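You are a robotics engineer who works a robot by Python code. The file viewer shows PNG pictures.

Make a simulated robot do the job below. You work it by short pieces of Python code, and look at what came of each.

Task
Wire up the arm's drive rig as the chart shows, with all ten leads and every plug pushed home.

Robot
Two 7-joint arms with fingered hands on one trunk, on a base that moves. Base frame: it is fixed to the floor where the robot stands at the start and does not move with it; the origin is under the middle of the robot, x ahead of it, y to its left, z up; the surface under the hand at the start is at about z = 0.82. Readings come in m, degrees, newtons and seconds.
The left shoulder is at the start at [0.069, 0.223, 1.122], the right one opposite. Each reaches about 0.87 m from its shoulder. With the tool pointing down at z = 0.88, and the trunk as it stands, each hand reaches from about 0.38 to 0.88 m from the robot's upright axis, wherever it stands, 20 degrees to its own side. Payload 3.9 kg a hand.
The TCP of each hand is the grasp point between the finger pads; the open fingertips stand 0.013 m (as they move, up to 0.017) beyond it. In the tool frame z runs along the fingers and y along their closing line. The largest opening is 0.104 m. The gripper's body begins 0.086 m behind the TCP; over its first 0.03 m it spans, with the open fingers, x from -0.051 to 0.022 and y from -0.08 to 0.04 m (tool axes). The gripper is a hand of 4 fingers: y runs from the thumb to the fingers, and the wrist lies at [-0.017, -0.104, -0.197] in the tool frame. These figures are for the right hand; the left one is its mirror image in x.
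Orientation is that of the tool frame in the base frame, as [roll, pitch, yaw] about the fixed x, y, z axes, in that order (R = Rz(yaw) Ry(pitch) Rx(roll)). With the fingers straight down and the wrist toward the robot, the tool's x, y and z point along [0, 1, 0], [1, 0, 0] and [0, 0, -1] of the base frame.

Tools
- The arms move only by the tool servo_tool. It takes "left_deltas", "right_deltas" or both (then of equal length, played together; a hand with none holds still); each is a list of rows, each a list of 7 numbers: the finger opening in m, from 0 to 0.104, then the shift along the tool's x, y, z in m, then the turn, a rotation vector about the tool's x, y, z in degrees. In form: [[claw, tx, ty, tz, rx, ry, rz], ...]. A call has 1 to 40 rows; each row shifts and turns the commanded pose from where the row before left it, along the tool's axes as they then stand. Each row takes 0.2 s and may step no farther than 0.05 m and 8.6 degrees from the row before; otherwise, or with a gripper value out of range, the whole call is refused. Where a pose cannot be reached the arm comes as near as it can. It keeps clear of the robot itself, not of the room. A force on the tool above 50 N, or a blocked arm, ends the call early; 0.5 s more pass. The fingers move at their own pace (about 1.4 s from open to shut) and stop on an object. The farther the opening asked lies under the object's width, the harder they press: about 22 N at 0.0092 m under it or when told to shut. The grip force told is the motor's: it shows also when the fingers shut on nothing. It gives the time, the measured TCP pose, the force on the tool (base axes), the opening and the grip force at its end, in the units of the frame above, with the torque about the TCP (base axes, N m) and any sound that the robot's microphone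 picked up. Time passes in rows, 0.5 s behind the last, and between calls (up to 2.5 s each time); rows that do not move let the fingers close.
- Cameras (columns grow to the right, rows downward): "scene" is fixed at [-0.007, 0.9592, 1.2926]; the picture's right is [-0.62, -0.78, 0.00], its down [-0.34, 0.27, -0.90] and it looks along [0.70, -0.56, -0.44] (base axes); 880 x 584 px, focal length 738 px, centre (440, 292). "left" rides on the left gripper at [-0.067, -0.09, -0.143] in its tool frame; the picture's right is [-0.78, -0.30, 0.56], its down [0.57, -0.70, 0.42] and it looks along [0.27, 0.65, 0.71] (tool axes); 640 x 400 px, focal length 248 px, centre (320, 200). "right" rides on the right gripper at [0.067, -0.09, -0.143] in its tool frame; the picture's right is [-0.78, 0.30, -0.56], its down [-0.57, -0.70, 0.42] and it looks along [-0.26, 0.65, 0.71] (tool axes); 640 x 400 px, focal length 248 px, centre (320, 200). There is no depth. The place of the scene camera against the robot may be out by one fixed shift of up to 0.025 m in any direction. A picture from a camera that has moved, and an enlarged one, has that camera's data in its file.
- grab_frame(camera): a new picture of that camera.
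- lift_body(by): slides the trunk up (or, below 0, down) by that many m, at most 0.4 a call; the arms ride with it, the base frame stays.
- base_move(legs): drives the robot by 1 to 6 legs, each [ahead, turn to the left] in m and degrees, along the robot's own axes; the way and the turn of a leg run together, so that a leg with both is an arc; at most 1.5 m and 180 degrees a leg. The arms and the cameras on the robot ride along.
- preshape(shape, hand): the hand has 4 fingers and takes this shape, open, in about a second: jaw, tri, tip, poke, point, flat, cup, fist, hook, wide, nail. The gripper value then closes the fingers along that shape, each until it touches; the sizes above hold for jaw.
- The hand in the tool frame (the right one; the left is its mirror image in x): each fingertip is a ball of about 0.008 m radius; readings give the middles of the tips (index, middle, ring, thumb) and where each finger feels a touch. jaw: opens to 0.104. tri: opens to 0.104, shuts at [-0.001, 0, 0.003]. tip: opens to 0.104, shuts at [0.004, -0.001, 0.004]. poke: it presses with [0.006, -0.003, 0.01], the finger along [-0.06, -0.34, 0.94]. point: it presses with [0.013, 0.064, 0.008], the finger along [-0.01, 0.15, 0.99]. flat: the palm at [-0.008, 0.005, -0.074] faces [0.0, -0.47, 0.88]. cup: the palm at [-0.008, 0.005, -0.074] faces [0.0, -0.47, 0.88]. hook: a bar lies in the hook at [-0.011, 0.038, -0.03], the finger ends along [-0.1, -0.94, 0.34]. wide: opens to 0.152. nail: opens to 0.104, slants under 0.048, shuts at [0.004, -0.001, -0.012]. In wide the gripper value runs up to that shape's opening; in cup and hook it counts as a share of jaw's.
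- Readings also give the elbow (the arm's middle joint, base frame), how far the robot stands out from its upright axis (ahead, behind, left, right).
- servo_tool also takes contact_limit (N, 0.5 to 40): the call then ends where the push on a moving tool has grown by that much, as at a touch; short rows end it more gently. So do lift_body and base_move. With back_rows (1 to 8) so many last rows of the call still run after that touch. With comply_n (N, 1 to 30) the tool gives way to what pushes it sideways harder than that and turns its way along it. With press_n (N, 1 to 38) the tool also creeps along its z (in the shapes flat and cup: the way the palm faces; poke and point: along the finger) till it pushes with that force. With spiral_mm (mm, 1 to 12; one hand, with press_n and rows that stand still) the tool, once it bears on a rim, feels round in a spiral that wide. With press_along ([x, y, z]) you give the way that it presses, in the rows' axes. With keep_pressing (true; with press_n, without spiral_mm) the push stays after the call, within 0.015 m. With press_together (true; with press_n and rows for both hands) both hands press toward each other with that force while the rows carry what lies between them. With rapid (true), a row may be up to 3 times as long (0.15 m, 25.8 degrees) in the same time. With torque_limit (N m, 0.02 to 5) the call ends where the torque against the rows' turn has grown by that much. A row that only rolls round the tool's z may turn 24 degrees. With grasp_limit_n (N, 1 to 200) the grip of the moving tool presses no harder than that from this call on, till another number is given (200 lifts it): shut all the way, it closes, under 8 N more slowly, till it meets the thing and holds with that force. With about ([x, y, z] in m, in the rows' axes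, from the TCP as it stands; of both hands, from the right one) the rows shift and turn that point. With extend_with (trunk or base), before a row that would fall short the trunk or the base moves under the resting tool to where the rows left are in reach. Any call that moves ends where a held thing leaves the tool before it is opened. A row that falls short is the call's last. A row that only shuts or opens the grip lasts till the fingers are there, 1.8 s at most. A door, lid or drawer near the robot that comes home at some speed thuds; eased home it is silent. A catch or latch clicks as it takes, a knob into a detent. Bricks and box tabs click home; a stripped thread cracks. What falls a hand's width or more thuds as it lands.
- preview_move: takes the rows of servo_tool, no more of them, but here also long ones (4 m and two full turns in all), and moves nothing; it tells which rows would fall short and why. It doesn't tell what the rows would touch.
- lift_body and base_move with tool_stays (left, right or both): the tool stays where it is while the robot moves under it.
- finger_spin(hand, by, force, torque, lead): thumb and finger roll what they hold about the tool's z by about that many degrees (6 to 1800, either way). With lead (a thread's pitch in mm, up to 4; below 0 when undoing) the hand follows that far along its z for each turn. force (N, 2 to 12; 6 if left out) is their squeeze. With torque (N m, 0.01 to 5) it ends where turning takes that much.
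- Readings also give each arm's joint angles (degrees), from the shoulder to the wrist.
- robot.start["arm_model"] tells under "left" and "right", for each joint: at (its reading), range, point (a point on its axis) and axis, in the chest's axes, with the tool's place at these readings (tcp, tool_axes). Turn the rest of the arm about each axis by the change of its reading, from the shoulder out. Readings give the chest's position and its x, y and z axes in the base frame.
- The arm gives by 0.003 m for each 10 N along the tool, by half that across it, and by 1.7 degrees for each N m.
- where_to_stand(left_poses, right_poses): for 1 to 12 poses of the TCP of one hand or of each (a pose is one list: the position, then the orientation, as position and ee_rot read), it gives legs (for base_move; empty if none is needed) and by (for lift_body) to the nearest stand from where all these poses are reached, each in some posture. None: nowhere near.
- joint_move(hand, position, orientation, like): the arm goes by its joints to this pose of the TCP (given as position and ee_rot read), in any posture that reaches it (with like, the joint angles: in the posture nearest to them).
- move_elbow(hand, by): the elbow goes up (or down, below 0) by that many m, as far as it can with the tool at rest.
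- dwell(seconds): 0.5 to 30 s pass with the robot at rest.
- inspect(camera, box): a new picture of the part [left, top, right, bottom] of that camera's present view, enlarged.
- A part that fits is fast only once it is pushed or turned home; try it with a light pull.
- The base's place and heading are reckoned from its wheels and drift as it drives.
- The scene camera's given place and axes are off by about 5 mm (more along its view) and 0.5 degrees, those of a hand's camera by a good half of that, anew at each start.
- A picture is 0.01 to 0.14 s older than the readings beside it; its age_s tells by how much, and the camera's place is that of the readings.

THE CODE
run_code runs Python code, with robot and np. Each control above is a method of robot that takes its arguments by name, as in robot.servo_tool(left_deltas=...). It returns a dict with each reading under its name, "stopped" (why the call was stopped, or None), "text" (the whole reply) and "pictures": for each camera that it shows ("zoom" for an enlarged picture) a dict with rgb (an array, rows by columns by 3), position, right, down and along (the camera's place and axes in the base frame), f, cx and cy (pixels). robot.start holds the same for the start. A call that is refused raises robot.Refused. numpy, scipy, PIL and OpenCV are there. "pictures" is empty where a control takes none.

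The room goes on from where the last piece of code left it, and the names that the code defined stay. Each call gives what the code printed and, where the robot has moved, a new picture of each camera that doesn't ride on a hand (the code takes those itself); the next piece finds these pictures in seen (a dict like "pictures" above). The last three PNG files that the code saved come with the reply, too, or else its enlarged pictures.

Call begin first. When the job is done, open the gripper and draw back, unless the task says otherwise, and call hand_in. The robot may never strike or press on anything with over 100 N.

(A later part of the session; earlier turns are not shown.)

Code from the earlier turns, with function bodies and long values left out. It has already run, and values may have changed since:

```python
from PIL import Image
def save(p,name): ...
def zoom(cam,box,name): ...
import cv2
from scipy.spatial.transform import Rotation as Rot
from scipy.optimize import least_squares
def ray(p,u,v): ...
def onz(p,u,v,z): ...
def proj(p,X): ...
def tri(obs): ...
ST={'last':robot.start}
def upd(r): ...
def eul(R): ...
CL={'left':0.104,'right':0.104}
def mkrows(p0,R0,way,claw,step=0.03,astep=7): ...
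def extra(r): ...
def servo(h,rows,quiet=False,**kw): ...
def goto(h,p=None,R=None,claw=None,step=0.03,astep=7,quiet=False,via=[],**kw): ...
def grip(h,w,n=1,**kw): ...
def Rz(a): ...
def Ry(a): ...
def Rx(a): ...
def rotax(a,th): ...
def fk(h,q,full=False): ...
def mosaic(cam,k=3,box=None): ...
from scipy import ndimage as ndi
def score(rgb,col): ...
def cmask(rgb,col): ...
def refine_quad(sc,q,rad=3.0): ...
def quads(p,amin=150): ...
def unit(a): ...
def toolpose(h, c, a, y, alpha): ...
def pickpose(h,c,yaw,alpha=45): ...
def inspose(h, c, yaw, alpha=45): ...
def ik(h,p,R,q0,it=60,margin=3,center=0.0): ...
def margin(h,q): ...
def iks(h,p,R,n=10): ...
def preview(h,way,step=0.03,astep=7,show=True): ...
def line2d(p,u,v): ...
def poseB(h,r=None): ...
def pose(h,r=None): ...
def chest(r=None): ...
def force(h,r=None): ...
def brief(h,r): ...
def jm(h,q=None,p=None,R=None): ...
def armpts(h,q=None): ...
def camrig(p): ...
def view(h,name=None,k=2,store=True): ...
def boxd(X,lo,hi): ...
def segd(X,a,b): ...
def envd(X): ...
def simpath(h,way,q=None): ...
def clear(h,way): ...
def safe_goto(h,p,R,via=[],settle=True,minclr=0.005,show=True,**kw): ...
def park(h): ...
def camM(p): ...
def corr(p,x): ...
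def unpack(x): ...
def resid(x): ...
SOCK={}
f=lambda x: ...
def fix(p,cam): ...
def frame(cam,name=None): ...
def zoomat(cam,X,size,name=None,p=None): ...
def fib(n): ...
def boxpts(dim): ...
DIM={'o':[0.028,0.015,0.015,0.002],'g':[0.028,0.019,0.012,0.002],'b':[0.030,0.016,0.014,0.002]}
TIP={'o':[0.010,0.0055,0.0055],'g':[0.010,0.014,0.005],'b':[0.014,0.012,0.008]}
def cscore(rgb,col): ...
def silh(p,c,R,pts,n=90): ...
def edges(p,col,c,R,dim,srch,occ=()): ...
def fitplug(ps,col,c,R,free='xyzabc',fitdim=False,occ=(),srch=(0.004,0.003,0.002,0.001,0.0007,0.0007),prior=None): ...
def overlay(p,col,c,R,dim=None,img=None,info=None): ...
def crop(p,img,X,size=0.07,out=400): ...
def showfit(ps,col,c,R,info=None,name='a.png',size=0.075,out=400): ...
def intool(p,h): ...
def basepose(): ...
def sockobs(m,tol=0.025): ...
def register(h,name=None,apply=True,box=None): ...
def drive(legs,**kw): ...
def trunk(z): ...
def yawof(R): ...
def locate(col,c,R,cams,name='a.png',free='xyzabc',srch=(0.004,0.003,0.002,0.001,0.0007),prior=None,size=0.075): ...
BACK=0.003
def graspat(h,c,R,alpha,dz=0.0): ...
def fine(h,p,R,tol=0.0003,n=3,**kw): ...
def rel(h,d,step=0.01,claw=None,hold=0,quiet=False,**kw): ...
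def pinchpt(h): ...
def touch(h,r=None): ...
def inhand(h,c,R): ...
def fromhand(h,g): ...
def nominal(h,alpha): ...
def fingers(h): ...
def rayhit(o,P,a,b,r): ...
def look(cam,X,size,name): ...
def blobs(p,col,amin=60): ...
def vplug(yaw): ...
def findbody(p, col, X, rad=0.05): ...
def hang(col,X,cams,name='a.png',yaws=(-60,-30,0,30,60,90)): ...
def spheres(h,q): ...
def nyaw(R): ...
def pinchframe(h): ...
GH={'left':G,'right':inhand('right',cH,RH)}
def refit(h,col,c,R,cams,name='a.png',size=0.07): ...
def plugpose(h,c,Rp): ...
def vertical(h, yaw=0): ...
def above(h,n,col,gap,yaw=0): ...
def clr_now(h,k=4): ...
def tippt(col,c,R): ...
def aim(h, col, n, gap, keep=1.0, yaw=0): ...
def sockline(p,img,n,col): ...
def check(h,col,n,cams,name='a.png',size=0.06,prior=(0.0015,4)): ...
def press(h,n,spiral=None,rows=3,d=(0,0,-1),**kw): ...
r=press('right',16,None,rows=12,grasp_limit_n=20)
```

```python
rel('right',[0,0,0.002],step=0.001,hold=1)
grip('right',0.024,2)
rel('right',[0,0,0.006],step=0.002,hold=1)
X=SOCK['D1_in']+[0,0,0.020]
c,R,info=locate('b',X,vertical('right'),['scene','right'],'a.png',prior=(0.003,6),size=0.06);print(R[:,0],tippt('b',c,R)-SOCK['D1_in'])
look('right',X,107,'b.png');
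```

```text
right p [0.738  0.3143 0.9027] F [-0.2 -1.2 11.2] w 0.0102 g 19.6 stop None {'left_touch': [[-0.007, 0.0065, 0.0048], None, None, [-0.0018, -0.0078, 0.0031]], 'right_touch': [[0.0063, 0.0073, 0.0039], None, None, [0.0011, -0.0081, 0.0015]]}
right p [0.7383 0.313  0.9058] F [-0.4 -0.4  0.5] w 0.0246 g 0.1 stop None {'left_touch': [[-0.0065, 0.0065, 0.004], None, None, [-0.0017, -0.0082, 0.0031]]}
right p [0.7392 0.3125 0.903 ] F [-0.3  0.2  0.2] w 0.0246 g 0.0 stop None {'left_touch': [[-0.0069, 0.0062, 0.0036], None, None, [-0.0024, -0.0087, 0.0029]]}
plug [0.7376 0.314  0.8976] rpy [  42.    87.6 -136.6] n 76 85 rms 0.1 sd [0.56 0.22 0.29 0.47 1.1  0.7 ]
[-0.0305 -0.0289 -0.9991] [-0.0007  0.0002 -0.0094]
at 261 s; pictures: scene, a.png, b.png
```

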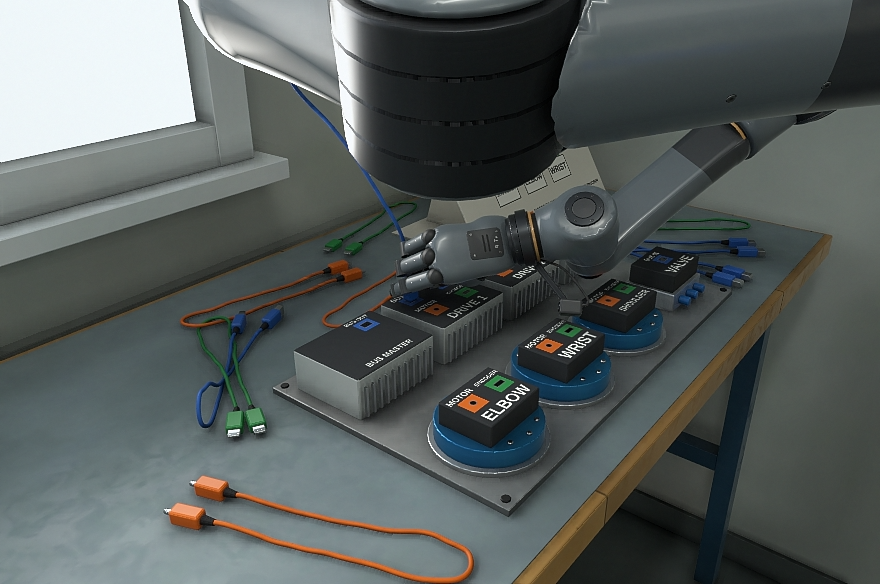

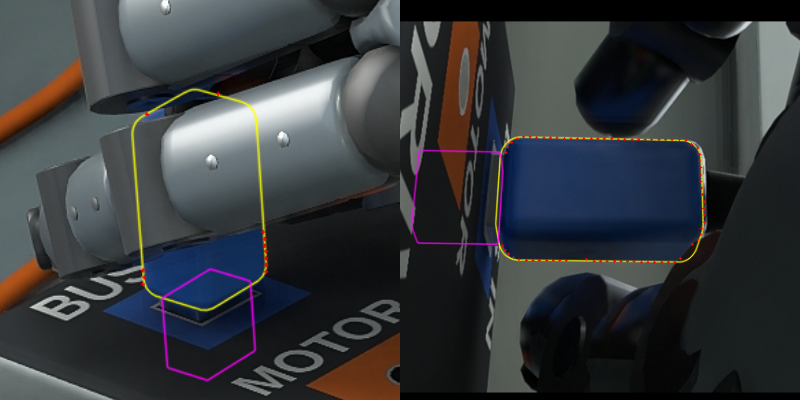

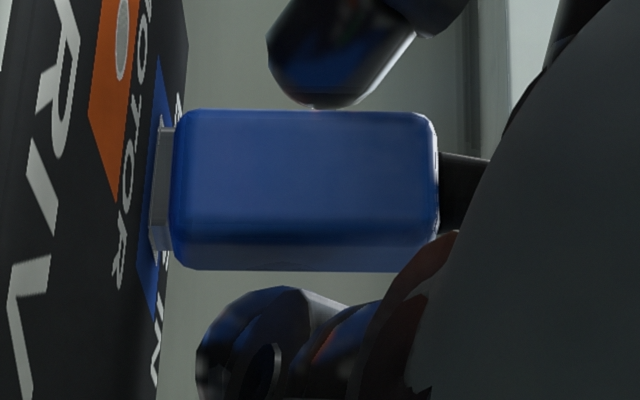

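```python
print(pose('right')[0],chest()[0],ST['last']['right_joint angles'])
r=rel('right',[0,0,0.006],step=0.002,hold=2);print(chest()[0],r['right_joint angles'])
r=upd(robot.dwell(seconds=1));print(r['text'][r['text'].index('right_position'):])
print(pose('right')[0])
```

```text
[0.7392 0.3125 0.903 ] [0.1122 0.2411 1.2651] [55.1, 30.1, -90.6, 77.1, -51.7, -30.6, 71.6]
right p [0.7382 0.3151 0.9093] F [ 0.  -0.2  0.2] w 0.0246 g 0.0 stop None {'left_touch': [[-0.0073, 0.0073, 0.0033], None, None, [-0.0024, -0.0073, 0.0033]]}
[0.1122 0.2411 1.2651] [55.5, 30.7, -90.6, 78.5, -50.2, -31.0, 70.2]
right_position: [0.6447, 0.4729, 0.9089]
right_ee_rot: [151.1, 53.7, 159.4]
right_ft_force: [-0.3, -0.2, 0.1]
right_mean force: [0.02, -0.01, 0.01]
right_torque: [0.01, 0.02, -0.02]
right_grip_width: 0.0246
right_grasp_force: 0.0
right_shape: tip
right_fingertips: [[0.0083, 0.0187, 0.0041], [-0.0105, -0.004, -0.0455], [-0.0302, -0.0068, -0.0534], [0.0001, -0.021, 0.003]]
right_joint angles: [55.5, 30.7, -90.6, 78.5, -50.2, -31.0, 70.2]
right_elbow: [0.4339, 0.019, 1.1267]
trunk travel left (down, up): [-0.718, 0.222]
robot x, y, heading: [0.0516, 0.2525, 11.6]
stands out: [0.682, 0.242, 0.528, 0.381]
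chest position: [0.0539, 0.2532, 1.2649]
chest axes: [[0.9793, 0.2023, -0.0002], [-0.2023, 0.9793, -0.0001], [0.0002, 0.0002, 1.0]]
stops so far: 1
[0.7382 0.315  0.9091]
at 263 s; pictures: scene
```

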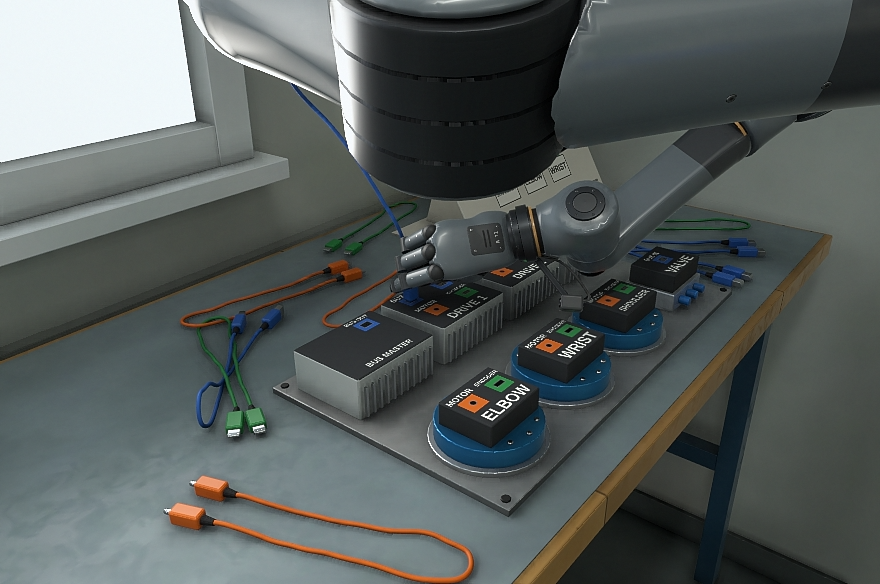

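```python
def wiggle(h,n,X,amp=2.5,amp2=1.5,cycles=2,bias=0.0,yaw=0,**kw):
    # press down with n newtons, rocking about the point X; bias lowers the thumb side
    p0,R0=pose(h);s=1 if h=='right' else -1
    fw=Rz(yaw)@[1,0,0];sd=Rz(yaw)@[0,1,0]
    seq=[(0,0),(0,0),(bias/2,0),(bias,0)]
    for k in range(cycles):
        for t in np.linspace(0,2*np.pi,9)[1:]: seq.append((bias+amp*np.sin(t),amp2*np.sin(2*t) if k%2 else -amp2*np.sin(2*t)))
    seq+=[(bias,0)]*3
    way=[]
    for a,b in seq:
        Q=Rot.from_rotvec(s*a*fw+b*sd,degrees=True).as_matrix();way.append((X+Q@(p0-X),Q@R0))
    rows=mkrows(p0,R0,way,CL[h])
    r=servo(h,rows,press_n=n,press_along=[float(x) for x in R0.T@[0,0,-1.]],**kw)
    print('moved mm',((pose(h)[0]-p0)*1000).round(1),'tips',r[h+'_fingertips'][0],r[h+'_fingertips'][3],'t',r['t']);return r
def ease(h,tol=1.2):
    for i in range(5):
        f=force(h)[2]
        if f<tol: break
        r=rel(h,[0,0,min(0.008,f*0.00045)],step=0.002,hold=2,quiet=True)
    print('eased F',force(h).round(1),pose(h)[0])
def brief(h,r):
    ex={k:v for k,v in extra(r).items() if 'mean force' not in k and 'joints allow' not in k and k!='stops so far' and not k.endswith('_touch') and not k.startswith('stopped')}
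    t=r.get(h+'_touch');t=''.join('-' if x is None else 'imrt'[i] for i,x in enumerate(t)) if t else ''
    print(h,'p',pose(h,r)[0],'F',force(h,r).round(1),'w',r[h+'_grip_width'],'g',r[h+'_grasp_force'],t,'stop',(r['stopped'] or '')[:110],ex)
print(fine('right',*inspose('right',[0.7378,0.3135,0.9035],0,55)))
r=grip('right',0.0,2,grasp_limit_n=10)
r=wiggle('right',12,SOCK['D1_in']+[0,0,-0.004],bias=1.5,grasp_limit_n=16)
look('right',X,107,'b.png');
```

```text
(array([-1. , -1.2, -0.7]), 0.29)
right p [0.7359 0.3144 0.9086] F [-0.   0.6  0.2] w 0.0106 g 7.2 i--t stop  {}
right p [0.7365 0.3128 0.9043] F [ 0.7  0.8 12. ] w 0.0099 g 16.1 i--t stop  {'heard': 'snap'}
moved mm [ 0.5 -1.6 -4.3] tips [0.0084, 0.0106, 0.004] [-0.0008, -0.0136, 0.0015] t 271.6
at 272 s; pictures: scene, b.png
```

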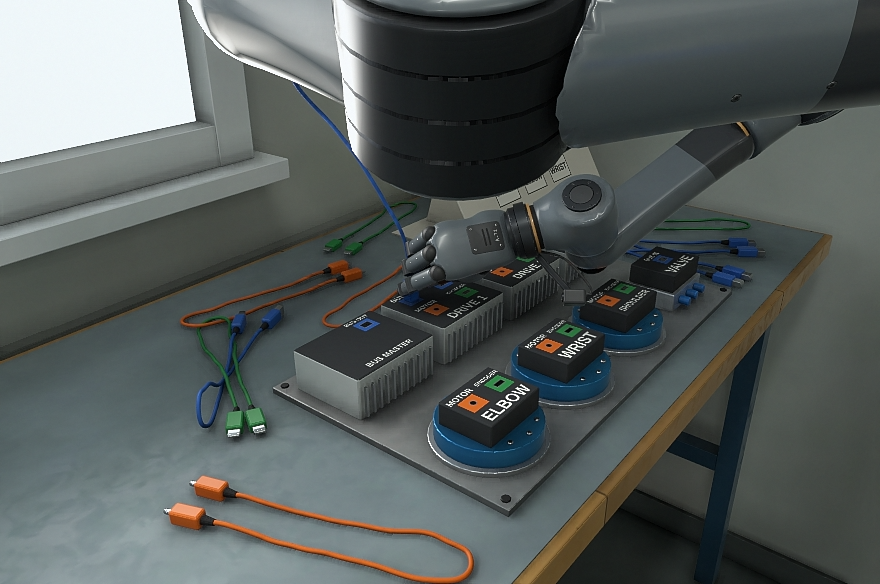

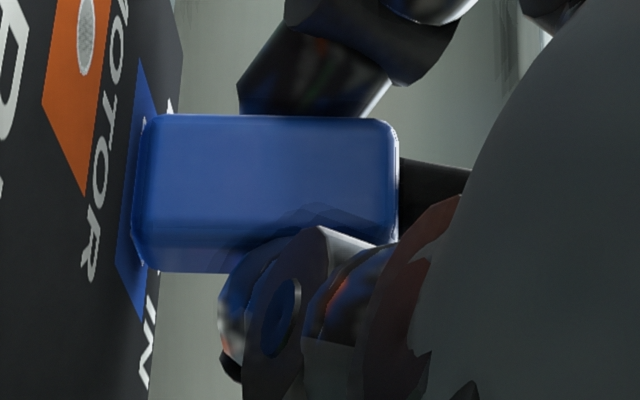

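```python
def tug(h,n=2.5):
    p0=pose(h)[0];r=rel(h,[0,0,0.005],step=0.001,contact_limit=n,quiet=True)
    print('tug: rose',round((pose(h)[0][2]-p0[2])*1000,1),'F',force(h).round(1),'stopped' if r['stopped'] else 'NOT STOPPED',r.get('heard'))
    return r
ease('right');tug('right')
look('right',X,107,'a.png')
grip('right',0.028,2)
rel('right',[-0.03,0,0.03],step=0.01);rel('right',[-0.05,-0.08,0.04],step=0.02)
c,R,info=locate('b',SOCK['D1_in']+[0,0,0.0155],vplug(0),['scene','right'],'b.png',prior=(0.003,6),size=0.06);print(R[:,0],c-SOCK['D1_in'])
```

```text
eased F [1.  1.6 0.8] [0.7381 0.3135 0.9056]
tug: rose 2.1 F [-0.6  0.7  0.2] stopped None
right p [0.737  0.312  0.9057] F [ 0.1  0.1 -0.5] w 0.027 g 0.1  stop  {}
right p [0.7058 0.3127 0.9338] F [-0.1 -0.1  0. ] w 0.0272 g 0.1  stop  {}
right p [0.6558 0.233  0.9735] F [ 0.1 -0.8 -0.4] w 0.0272 g 0.1  stop  {}
plug [0.738  0.3122 0.8958] rpy [115.9  86.7 116.5] n 99 129 rms 0.121 sd [0.12 0.11 0.21 0.28 0.3  0.99]
[-0.0259  0.052  -0.9983] [ 0.0005 -0.0008  0.0158]
at 282 s; pictures: scene, a.png, b.png
```

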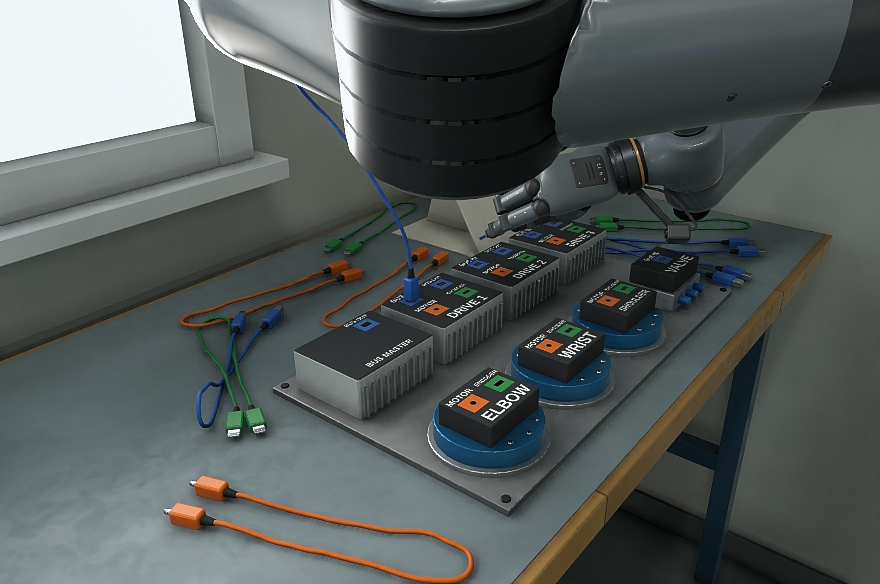

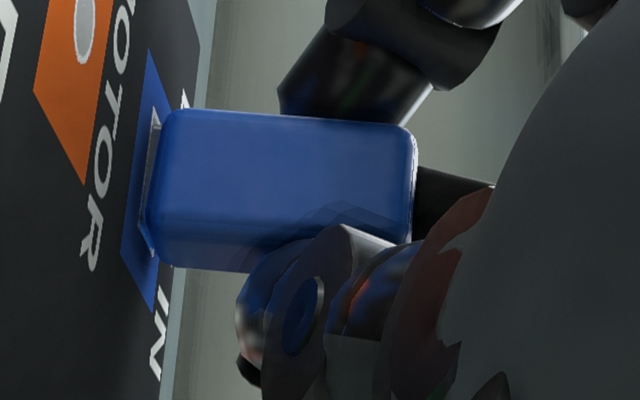

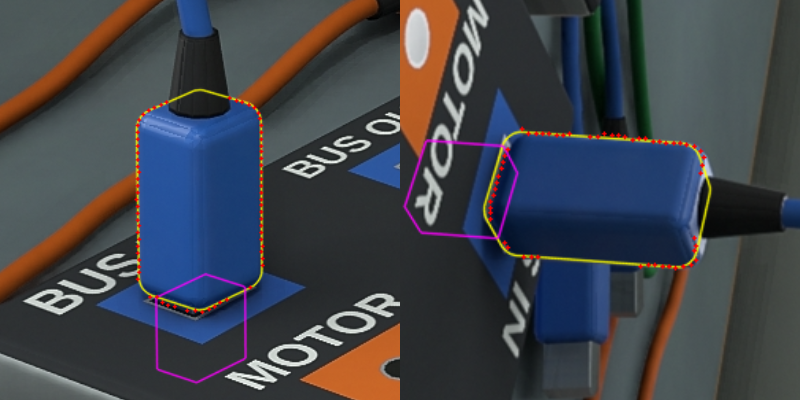

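```python
p,R=inspose('right',[0.7378,0.3125,0.901],0,55)
safe_goto('right',p+[-0.025,0,0.025],R,minclr=-0.01);print(fine('right',p,R))
look('right',X,107,'a.png')
r=grip('right',0.0,2,grasp_limit_n=10)
r=wiggle('right',10,SOCK['D1_in']+[0,0,-0.004],amp=1.5,amp2=1,cycles=1,bias=0,grasp_limit_n=14)
look('right',X,107,'b.png')
ease('right');grip('right',0.028,2)
look('right',X,107,'c.png');
```

```text
right err [ 0.9 -0.2 -0.4] 0.19 q [ 58  36 -92  90 -35 -33  57] F [ 0.5 -0.   0.4] w 0.0272 clr (np.float64(0.029), 'fore', 'motors')
(array([ 1.9,  1.2, -0.8]), 0.15)
right p [0.7396 0.3141 0.9049] F [0.4 0.5 0.1] w 0.0111 g 10.2 i--t stop  {}
right p [0.738  0.3141 0.9023] F [0.3 1.1 9.8] w 0.011 g 14.3 i--t stop  {}
moved mm [-1.6 -0.  -2.6] tips [0.0076, 0.0102, 0.0041] [-0.0035, -0.0132, 0.0019] t 291.4
eased F [ 0.9  2.2 -0.1] [0.7386 0.3138 0.9044]
right p [0.7386 0.3122 0.9046] F [ 0.4  0.9 -0.2] w 0.0296 g 0.2  stop  {}
at 296 s; pictures: scene, a.png, b.png, c.png
```

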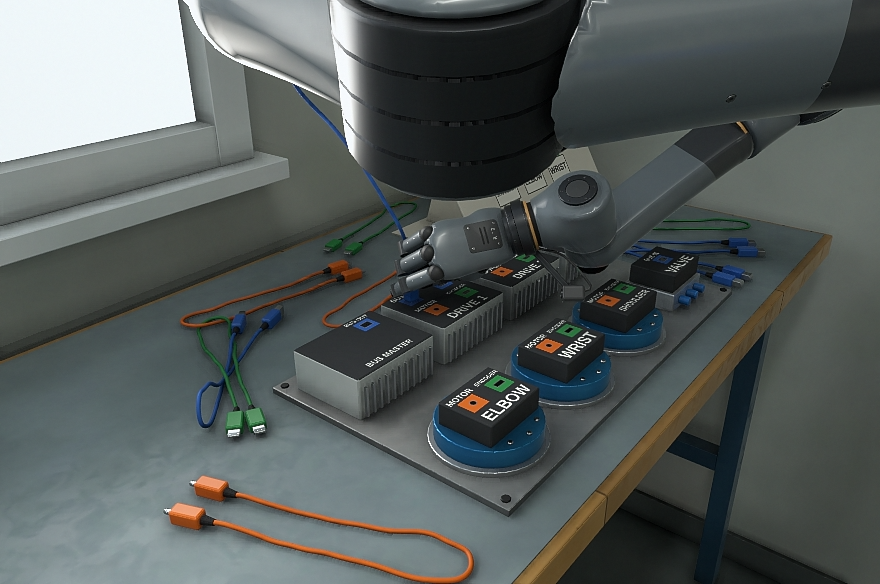

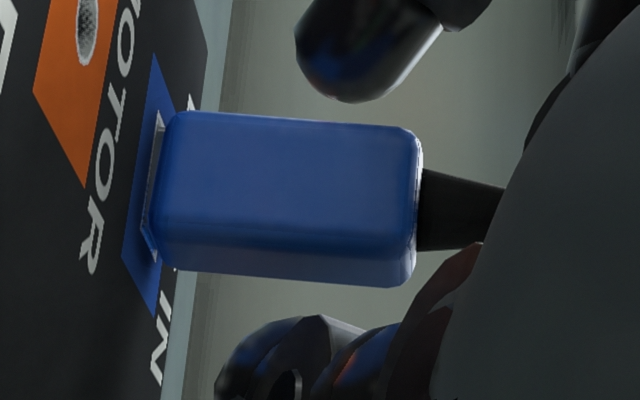

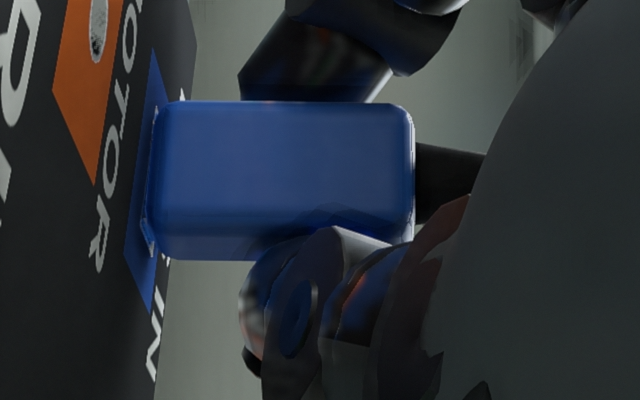

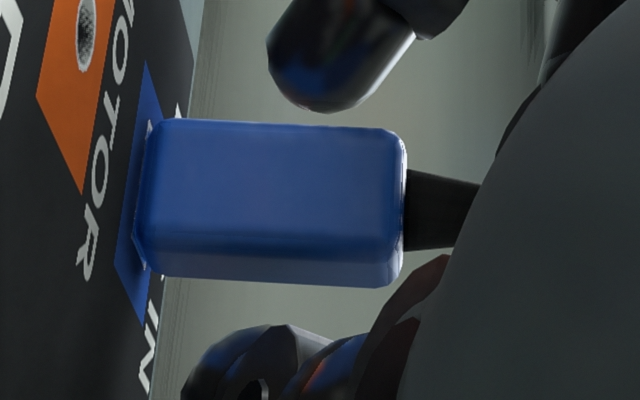

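```python
rel('right',[-0.03,0,0.03],step=0.01,quiet=True)
safe_goto('right',*inspose('right',[0.70,0.16,1.0],20,50))
GH['left']=(GH['left'][0],nominal('left',56)[1])
way=[inspose('left',[0.85,0.42,1.15],-15,56),inspose('left',[0.85,0.42,1.0],0,56)]
ok=safe_goto('left',*inspose('left',[0.745,0.40,0.965],0,56),via=way,step=0.015)
print(armpts('left')[3:]);clr_now('left')
look('right',[0.76,0.37,0.92],250,'a.png')
c,R=fromhand('left',GH['left']);c,R,info=locate('b',c,R,['left','right'],'b.png',prior=(0.003,8),size=0.06);print(R[:,0],nyaw(R))
```

```text
right err [-1.3  0.2 -0.6] 0.32 q [ 41  64 -62 100 -41  16  52] F [-0.1 -0.3  0.4] w 0.0295 clr (np.float64(0.049), 'fore', 'motors')
left err [ 0.4 -0.1  2.8] 0.32 q [ 18  61 -41  97 -60   4  62] F [ 0.4  0.1 -0.1] w 0.0108 clr (np.float64(0.069), 'cam', 'motors')
[[0.2936 0.6953 1.1262]
 [0.3921 0.661  1.0823]
 [0.5738 0.505  1.0718]
 [0.6153 0.4732 1.055 ]]
[(np.float64(0.073), 'cam', 'motors'), (np.float64(0.093), 'thumb', 'drives'), (np.float64(0.099), 'fore', 'motors'), (np.float64(0.111), 'palm', 'drives')]
plug [0.748  0.3994 0.961 ] rpy [  -9.7   82.1 -156.6] n 57 73 rms 0.127 sd [0.22 0.23 0.2  0.59 0.54 1.12]
[-0.1258 -0.0543 -0.9906] -146.8177214063929
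at 306 s; pictures: scene, a.png, b.png
```

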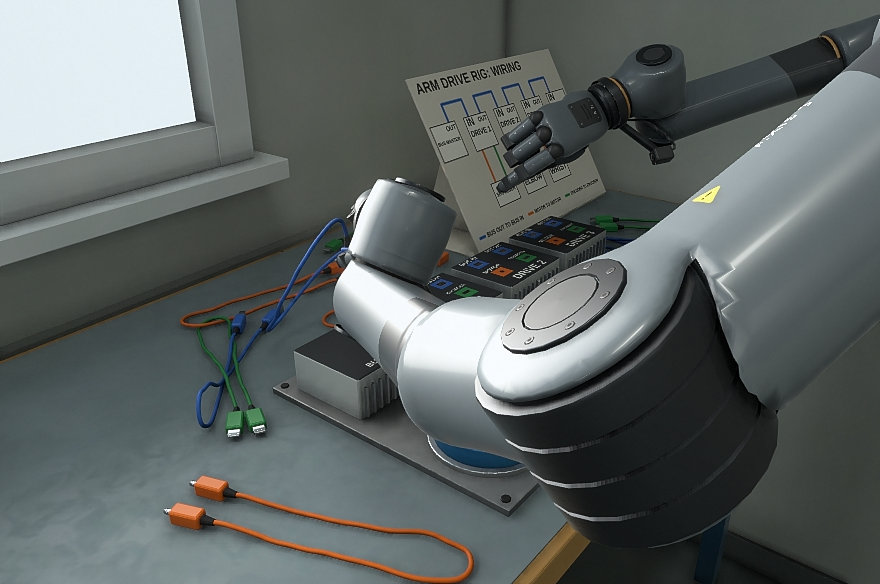

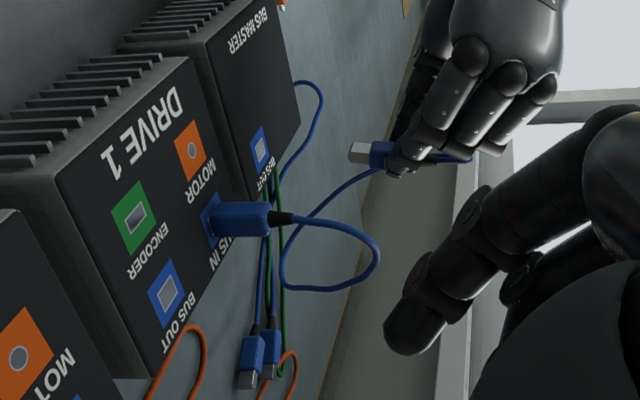

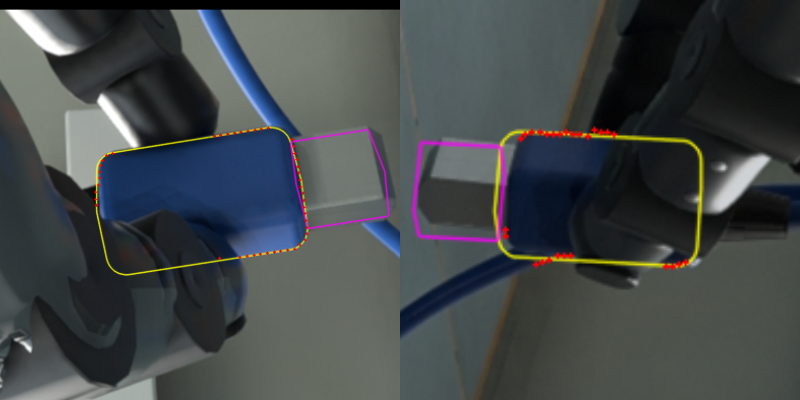

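```python
def tipedges(p,col,c,R,srch,occ=(),zmin=None):
    if 'gr' not in p: p['gr']=cv2.GaussianBlur(p['rgb'],(0,0),1.0).astype(np.float32)
    o=np.array(p['position']);ob=R.T@(o-c);L=DIM[col][0]/2;l,w,t=TIP[col];w/=2;t/=2
    xs=np.linspace(L+0.002,L+l-0.003,7);segs=[]
    if col=='o':
        v=unit(ob[1:]);n=np.array([-v[1],v[0]])*w
        for s in (1,-1): segs.append((np.c_[xs,np.tile(s*n,(7,1))],[1,0,0]))
    else:
        for sy in (1,-1):
            for sz in (1,-1):
                if ob[1]*sy>0 or ob[2]*sz>0: segs.append((np.c_[xs,np.full(7,sy*(w-0.0001)),np.full(7,sz*(t-0.0001))],[1,0,0]))
    B=np.vstack([s[0] for s in segs]);D=np.vstack([np.tile(s[1],(len(s[0]),1)) for s in segs])
    X=B@R.T+c;P=proj(p,X);d=proj(p,X+(D@R.T)*0.001)-P;d/=np.linalg.norm(d,axis=1)[:,None];N=np.c_[d[:,1],-d[:,0]]
    ok=np.ones(len(P),bool)
    hull=cv2.convexHull(proj(p,boxpts(DIM[col])@R.T+c).astype(np.float32))
    if ob[0]<L: ok&=np.array([cv2.pointPolygonTest(hull,(float(a),float(b)),True)<-2 for a,b in P])
    for a,b,r in occ: ok&=~rayhit(o,X,a,b,r)
    ok&=X[:,2]>(0.8812 if zmin is None else zmin)
    ppm=p['f']/((c-o)@p['along']);rad=max(srch*ppm,3);s=np.arange(-rad,rad+0.01,0.5);Q=P[:,None]+N[:,None]*s[None,:,None]-0.5
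    V=np.stack([ndi.map_coordinates(p['gr'][...,k],[Q[...,1],Q[...,0]],order=1,mode='nearest') for k in range(3)],-1)
    g=np.linalg.norm(np.gradient(V,axis=1),axis=2);g=ndi.gaussian_filter1d(g,0.0002*ppm*2,axis=1)
    j=np.argmax(g*np.exp(-0.5*(s/rad)**2),1);ok&=(g.max(1)>0.8)&(j>0)&(j<len(s)-1)
    return dict(p=p,E=(P+N*s[j][:,None])[ok],N=N[ok],B=B[ok],ppm=ppm)
def fit2(ps,col,c,R,occ=(),srch=(0.003,0.002,0.0015,0.001,0.0007),pp=(0.003,0.002,0.003),pr=(3,10,6),shift=0.0006,zmin=None,ref=None):
    # priors in the plug's own axes; views after the first may be shifted a little
    c=np.array(c,float);R=R.copy();c00,R00=ref or (c.copy(),R.copy());ps=[dict(p) for p in ps];base=[(p['cx'],p['cy']) for p in ps];sh=np.zeros((len(ps),2))
    for it,sr in enumerate(srch):
        Es=[]
        for k,p in enumerate(ps):
            for e in (edges(p,col,c,R,np.array(DIM[col]),sr,occ),tipedges(p,col,c,R,max(sr,0.001),occ,zmin) if it>0 else None):
                if e is not None and len(e['E']): e['k']=k;Es.append(e)
        if not Es: return c,R,dict(n=0,of=0,rms=9,Es=[],ps=ps,sh=sh,dim=DIM[col],sd=None)
        def ap(x): return c+x[:3],Rot.from_rotvec(x[3:6]*50).as_matrix()@R,np.vstack([[0,0],x[6:].reshape(-1,2)])
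        def f(x):
            c1,R1,ds=ap(x);out=[]
            for e in Es: out.append(((proj(e['p'],e['B']@R1.T+c1)+ds[e['k']]*e['ppm']-e['E'])*e['N']).sum(1)/e['ppm']*1000)
            r=np.concatenate(out);fs=max(sr*250,0.15);r=np.sign(r)*fs*np.sqrt(np.log1p((r/fs)**2))
            return np.r_[r,R00.T@(c1-c00)/np.array(pp)*0.4,Rot.from_matrix(R00.T@R1).as_rotvec(degrees=True)/np.array(pr)*0.4,((sh+ds)[1:]/shift*0.4).ravel()]
        so=least_squares(f,np.zeros(4+2*len(ps)),x_scale=0.001,max_nfev=25)
        c,R,ds=ap(so.x);sh+=ds
        for k,p in enumerate(ps):
            ppm=p['f']/((c-p['position'])@p['along']);p['cx']=base[k][0]+sh[k,0]*ppm;p['cy']=base[k][1]+sh[k,1]*ppm
    r=so.fun[:-(4+2*len(ps))];inl=np.abs(r)<0.2
    cov=np.linalg.pinv(so.jac.T@so.jac)*0.4**2
    return c,R,dict(n=int(inl.sum()),of=len(r),rms=round(float(np.sqrt(np.mean(r[inl]**2))),3) if inl.any() else 9,dim=DIM[col],Es=Es,ps=ps,sh=sh,sd=(np.sqrt(np.diag(cov))[:6]*[1000,1000,1000,2865,2865,2865]).round(1))
def align(p,near,rad=0.12):
    # shift the picture so that the coloured squares near a point fall where the rig model has them
    obs={n:q for n,q in sockobs(p,0.012).items() if np.linalg.norm(SOCK[n]-near)<rad}
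    if not obs: return p,None
    d=np.mean([q['c']-proj(p,SOCK[n]) for n,q in obs.items()],0);p=dict(p);p['cx']+=d[0];p['cy']+=d[1]
    return p,(d/p['f']*((near-p['position'])@p['along'])*1000).round(1)
def check(h,col,n,cams,name='a.png',size=0.06,**kw):
    c,R=fromhand(h,GH[h]);ps=[zoomat(k,c+R[:,0]*0.01,147 if k=='scene' else 130) for k in cams];occ=fingers('left')+fingers('right')
    al=[]
    if n:
        for i,p in enumerate(ps): ps[i],d=align(p,SOCK[n]);al.append(d)
    c,R,info=fit2(ps,col,c,R,occ,**kw)
    GH[h]=inhand(h,c,R);ims=[]
    for p,p0 in zip(info['ps'],ps):
        im=overlay(p,col,c,R,info=info)
        if n: sockline(p0,im,n,col)
        ims.append(crop(p,im,c+R[:,0]*0.01,size,400))
    info['img']=np.hstack(ims);CK['img']=info['img'];CK['info']=info
    if name: Image.fromarray(info['img']).save(name)
    print('tip',(((tippt(col,c,R)-SOCK[n])*1000).round(1) if n else c),'axis',R[:,0].round(3),'nyaw',round(nyaw(R),1),info['n'],'/',info['of'],'sd',info['sd'],'shift',(info['sh'][1:]*1000).round(1).ravel(),'align',al)
    return c,R,ps
CK={}
c,R,ps=check('left','b','M_out',['left','right'])
```

```text
tip [ 6.3  5.3 54.3] axis [-0.172 -0.042 -0.984] nyaw -178.7 104 / 119 sd [0.5 0.2 0.1 0.6 0.5 1. ] shift [1.9 0.2] align [None, array([-0.1, -0.7])]
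at 306 s; pictures: a.png
```

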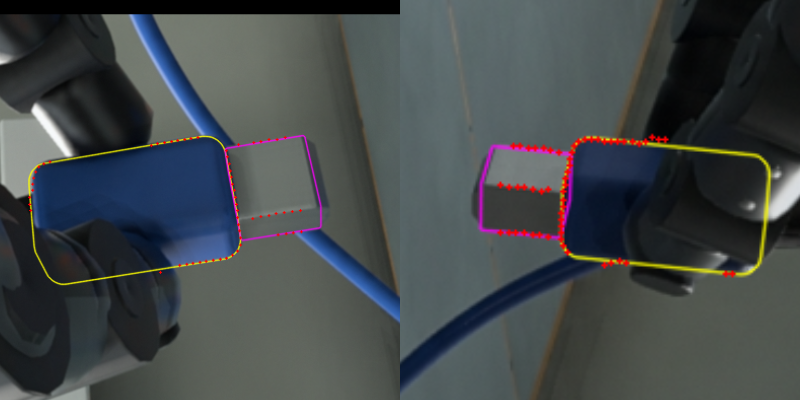

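```python
TIP['b']=[0.0132,0.0117,0.008]
p,R=aim('left','b','M_out',0.015,0.9);safe_goto('left',p,R,step=0.01,minclr=-0.005)
c,R,ps=check('left','b','M_out',['left','right'])
print(fine('left',*aim('left','b','M_out',0.0025,0.9)))
c,R,ps=check('left','b','M_out',['left','right'],'b.png');clr_now('left',3)
```

```text
left err [-3.  -0.8 -1.2] 0.41 q [ 13  53 -37  94 -62   8  52] F [-0.1  0.2 -0. ] w 0.0108 clr (np.float64(0.034), 'cam', 'motors')
tip [-0.1 -0.7 15.5] axis [-0.15  -0.007 -0.989] nyaw 179.2 111 / 130 sd [0.5 0.2 0.1 0.4 0.4 0.9] shift [0.2 0. ] align [array([ 0. , -0.3]), array([ 0. , -0.8])]
(array([ 1.3, -1.1,  0.9]), 0.47)
tip [-0.6 -0.3  3.8] axis [-0.135  0.002 -0.991] nyaw -179.1 105 / 126 sd [0.5 0.2 0.1 0.5 0.5 1.1] shift [ 0.  -0.2] align [array([-0.5, -1. ]), array([-0.1, -1. ])]
[(np.float64(0.02), 'cam', 'motors'), (np.float64(0.042), 'fore', 'motors'), (np.float64(0.042), 'thumb', 'drives')]
at 310 s; pictures: scene, a.png, b.png
```

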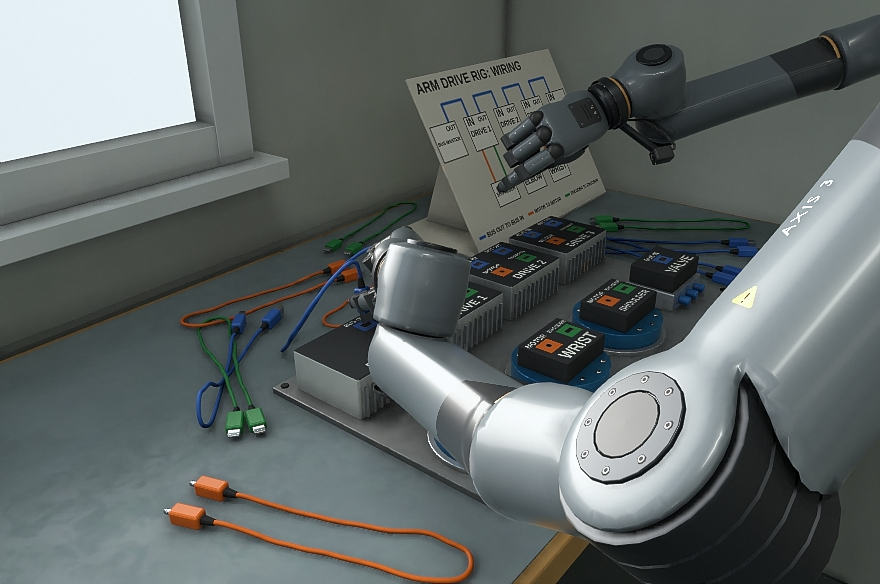

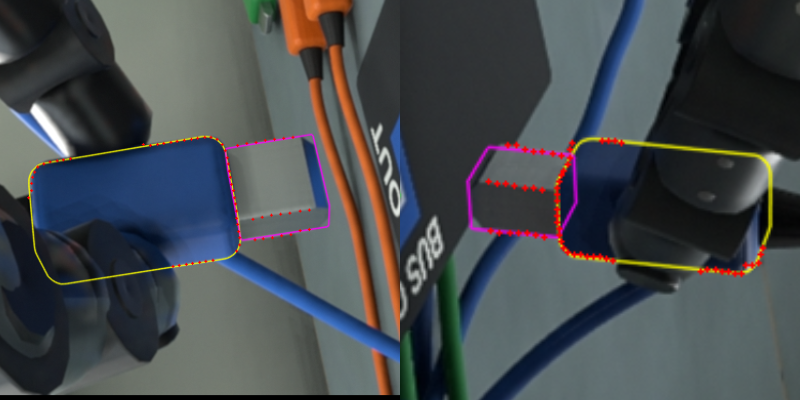

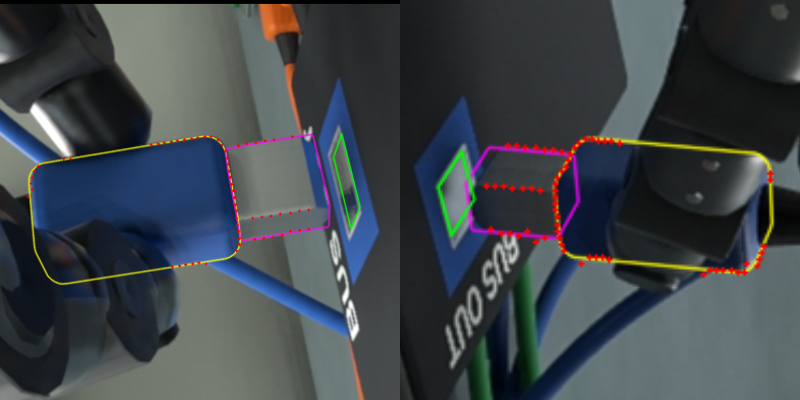

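```python
def start_in(h,col,n,f=3):
    c,R=fromhand(h,GH[h]);tp=tippt(col,c,R);pin=c-R[:,0]*BACK
    e=SOCK[n]-tp;e[2]=0;off=tp-pin;off[2]=0
    p0,R0=pose(h)
    way=[(p0+e,R0)]*7+[(p0+e+off*t,R0) for t in np.linspace(0.2,1,5)]+[(p0+e+off,R0)]*3
    r=servo(h,mkrows(p0,R0,way,CL[h]),press_n=f,press_along=[float(x) for x in R0.T@[0,0,-1.]])
    print('moved mm',((pose(h)[0]-p0)*1000).round(1),'planned',((e+off)*1000).round(1));return r
grip('left',0.0,1,grasp_limit_n=16)
start_in('left','b','M_out')
c,R,ps=check('left','b','M_out',['left','right'],pp=(0.003,0.002,0.003))
```

```text
left p [0.736  0.3915 0.9215] F [-0.4  0.2 -0.4] w 0.0109 g 7.3 i--t stop  {}
left p [0.7322 0.3918 0.9147] F [ 0.9 -0.8  2.9] w 0.0109 g 15.5 i--t stop  {}
moved mm [-3.7  0.3 -6.8] planned [-3.6  0.3  0. ]
tip [-0.3  1.5 -0.1] axis [-0.014  0.082 -0.997] nyaw 178.1 91 / 108 sd [0.5 0.2 0.1 0.4 0.4 1. ] shift [-0.3 -0.1] align [None, array([ 0. , -1.1])]
at 314 s; pictures: scene, a.png
```

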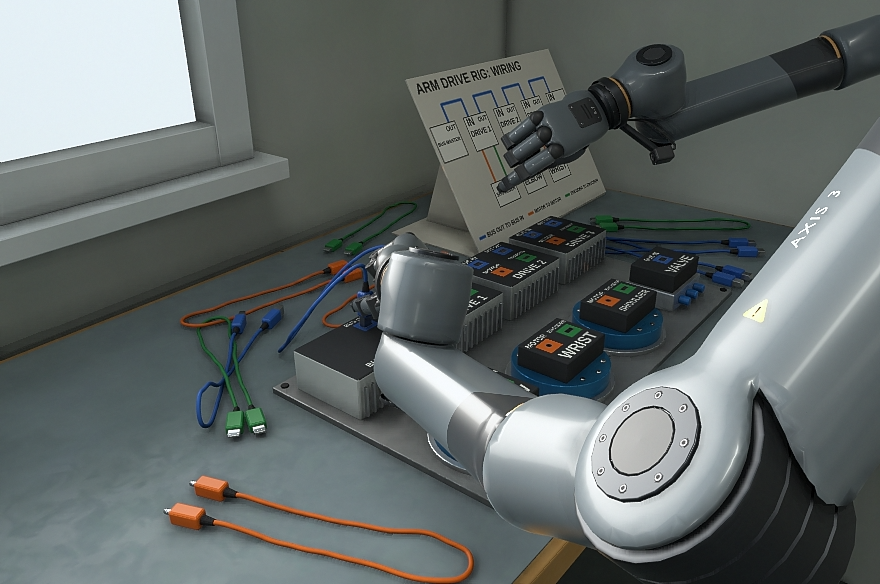

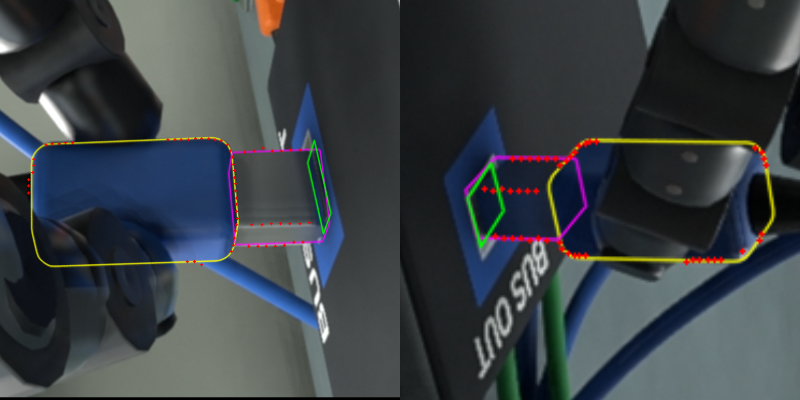

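```python
rel('left',[0,0,0.004],step=0.002,hold=1,grasp_limit_n=10)
c,R,ps=check('left','b','M_out',['left','right'],None)
print(fine('left',*aim('left','b','M_out',0.002,0.5),tol=0.0007,n=2))
c,R,ps=check('left','b','M_out',['left','right'],'a.png')
start_in('left','b','M_out')
c,R,ps=check('left','b','M_out',['left','right'],'b.png')
```

```text
left p [0.7319 0.3918 0.9191] F [-0.2  1.  -0.1] w 0.013 g 4.8 i--t stop  {}
tip [-5.1 -2.8  1.1] axis [-0.123 -0.055 -0.991] nyaw 179.5 109 / 123 sd [0.5 0.3 0.1 0.4 0.4 1. ] shift [-0.3  0. ] align [None, array([ 0. , -1.1])]
(array([ 1.4, -0.7, -1. ]), 0.28)
tip [2.  1.4 2.4] axis [-0.064  0.062 -0.996] nyaw 179.8 102 / 123 sd [0.5 0.2 0.1 0.5 0.5 1. ] shift [0.  0.1] align [None, array([-0.1, -1.1])]
left p [0.7317 0.3925 0.913 ] F [ 0.  -1.4  2.8] w 0.0111 g 9.7 i--t stop  {}
moved mm [-4.3  0.7 -5.9] planned [-4.   0.6  0. ]
tip [ 0.2  0.1 -3.6] axis [ 0.023  0.063 -0.998] nyaw -179.9 81 / 97 sd [0.5 0.3 0.1 0.5 0.5 1.2] shift [0.4 0.1] align [None, array([ 0., -1.])]
at 320 s; pictures: scene, a.png, b.png
```

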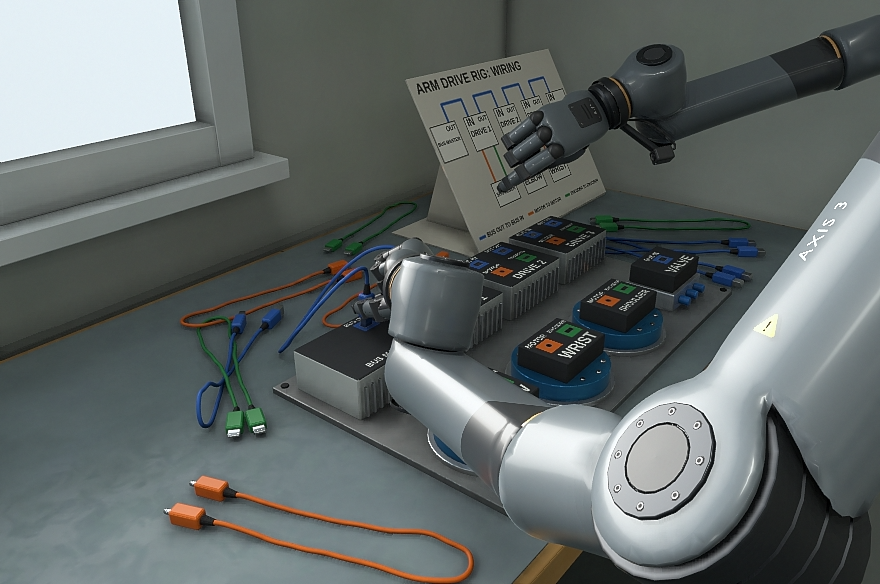

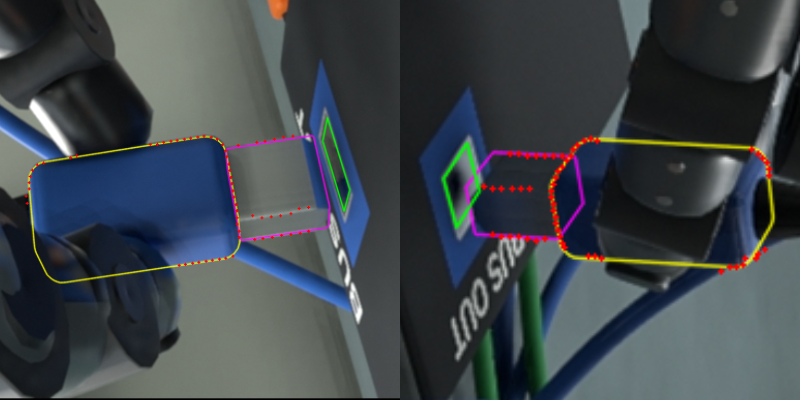

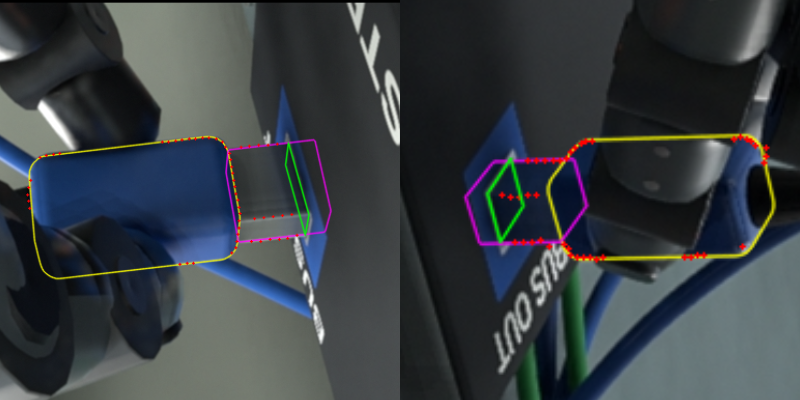

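```python
r=wiggle('left',8,SOCK['M_out']+[0,0,-0.003],bias=3,grasp_limit_n=12)
if 'heard' not in r:
    r=wiggle('left',12,SOCK['M_out']+[0,0,-0.004],bias=0,grasp_limit_n=16)
look('left',SOCK['M_out']+[0,0,0.018],107,'a.png');clr_now('left',3)
```

```text
left p [0.7308 0.3928 0.9065] F [-0.2 -1.2  7.3] w 0.0109 g 11.8 i--t stop  {}
moved mm [-0.9  0.3 -6.5] tips [-0.008, 0.0114, 0.0043] [0.0001, -0.0138, 0.0032] t 324.4
left p [0.7312 0.3928 0.8994] F [ 0.3 -0.8 12.2] w 0.0106 g 16.0 i--t stop  {'heard': 'snap'}
moved mm [ 0.4  0.  -7.1] tips [-0.008, 0.0114, 0.0043] [0.0033, -0.0126, 0.0021] t 329.2
[(np.float64(-0.014), 'cam', 'motors'), (np.float64(0.002), 'fore', 'motors'), (np.float64(0.016), 'thumb', 'drives')]
at 329 s; pictures: scene, a.png
```

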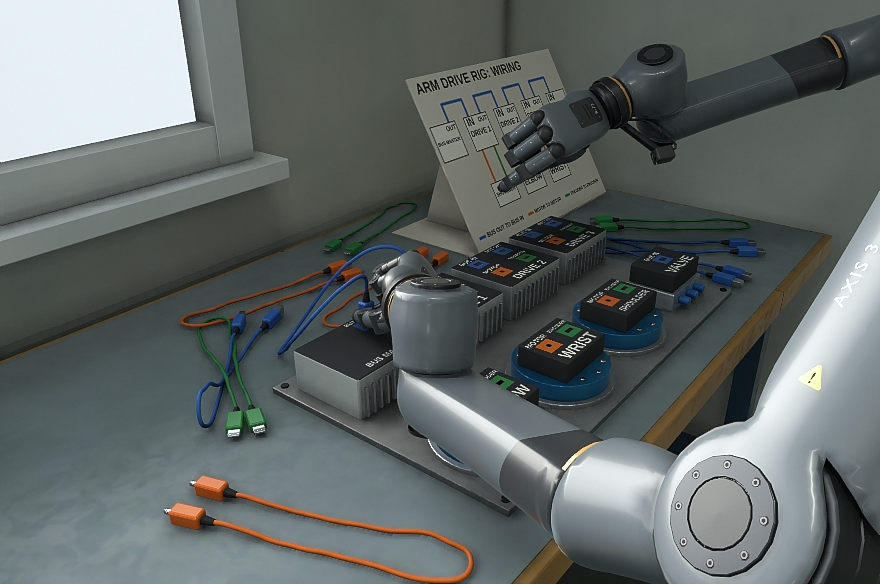

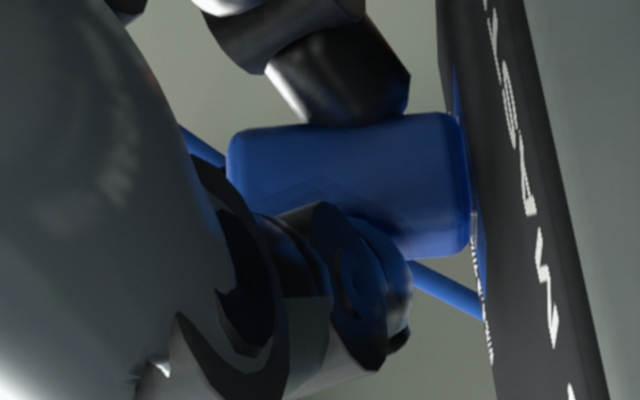

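```python
ease('left');grip('left',0.028,2)
rel('left',[-0.025,0,0.025],step=0.01);rel('left',[-0.05,0.0,0.05],step=0.02)
trunk(1.33)
ok=safe_goto('left',*pickpose('left',[0.66,0.50,1.08],-80,75))
m=register('left','a.png')
look('scene',[0.80,0.42,0.87],330,'b.png');
```

```text
eased F [-0.   0.2 -1. ] [0.7306 0.3944 0.9013]
left p [0.7319 0.3941 0.9033] F [-0.2  0.1 -0.7] w 0.0258 g 0.0  stop  {}
left p [0.7053 0.3945 0.9277] F [-0.1 -0.9  0.4] w 0.0258 g 0.0  stop  {}
left p [0.656  0.3944 0.9787] F [0.5 0.4 0.6] w 0.0257 g 0.1  stop  {}
chest [0.1105 0.24   1.3292] None
left err [-0.5  0.4 -0.5] 0.08 q [ 13  76 -26 129  41 -70  88] F [ 0.2 -0.2 -0.6] w 0.0257 clr (np.float64(0.141), 'fore', 'motors')
register left 3 shift mm [ 0.1  0.4 -1.2] yaw 0.2 max res 0.12
at 345 s; pictures: scene, a.png, b.png
```

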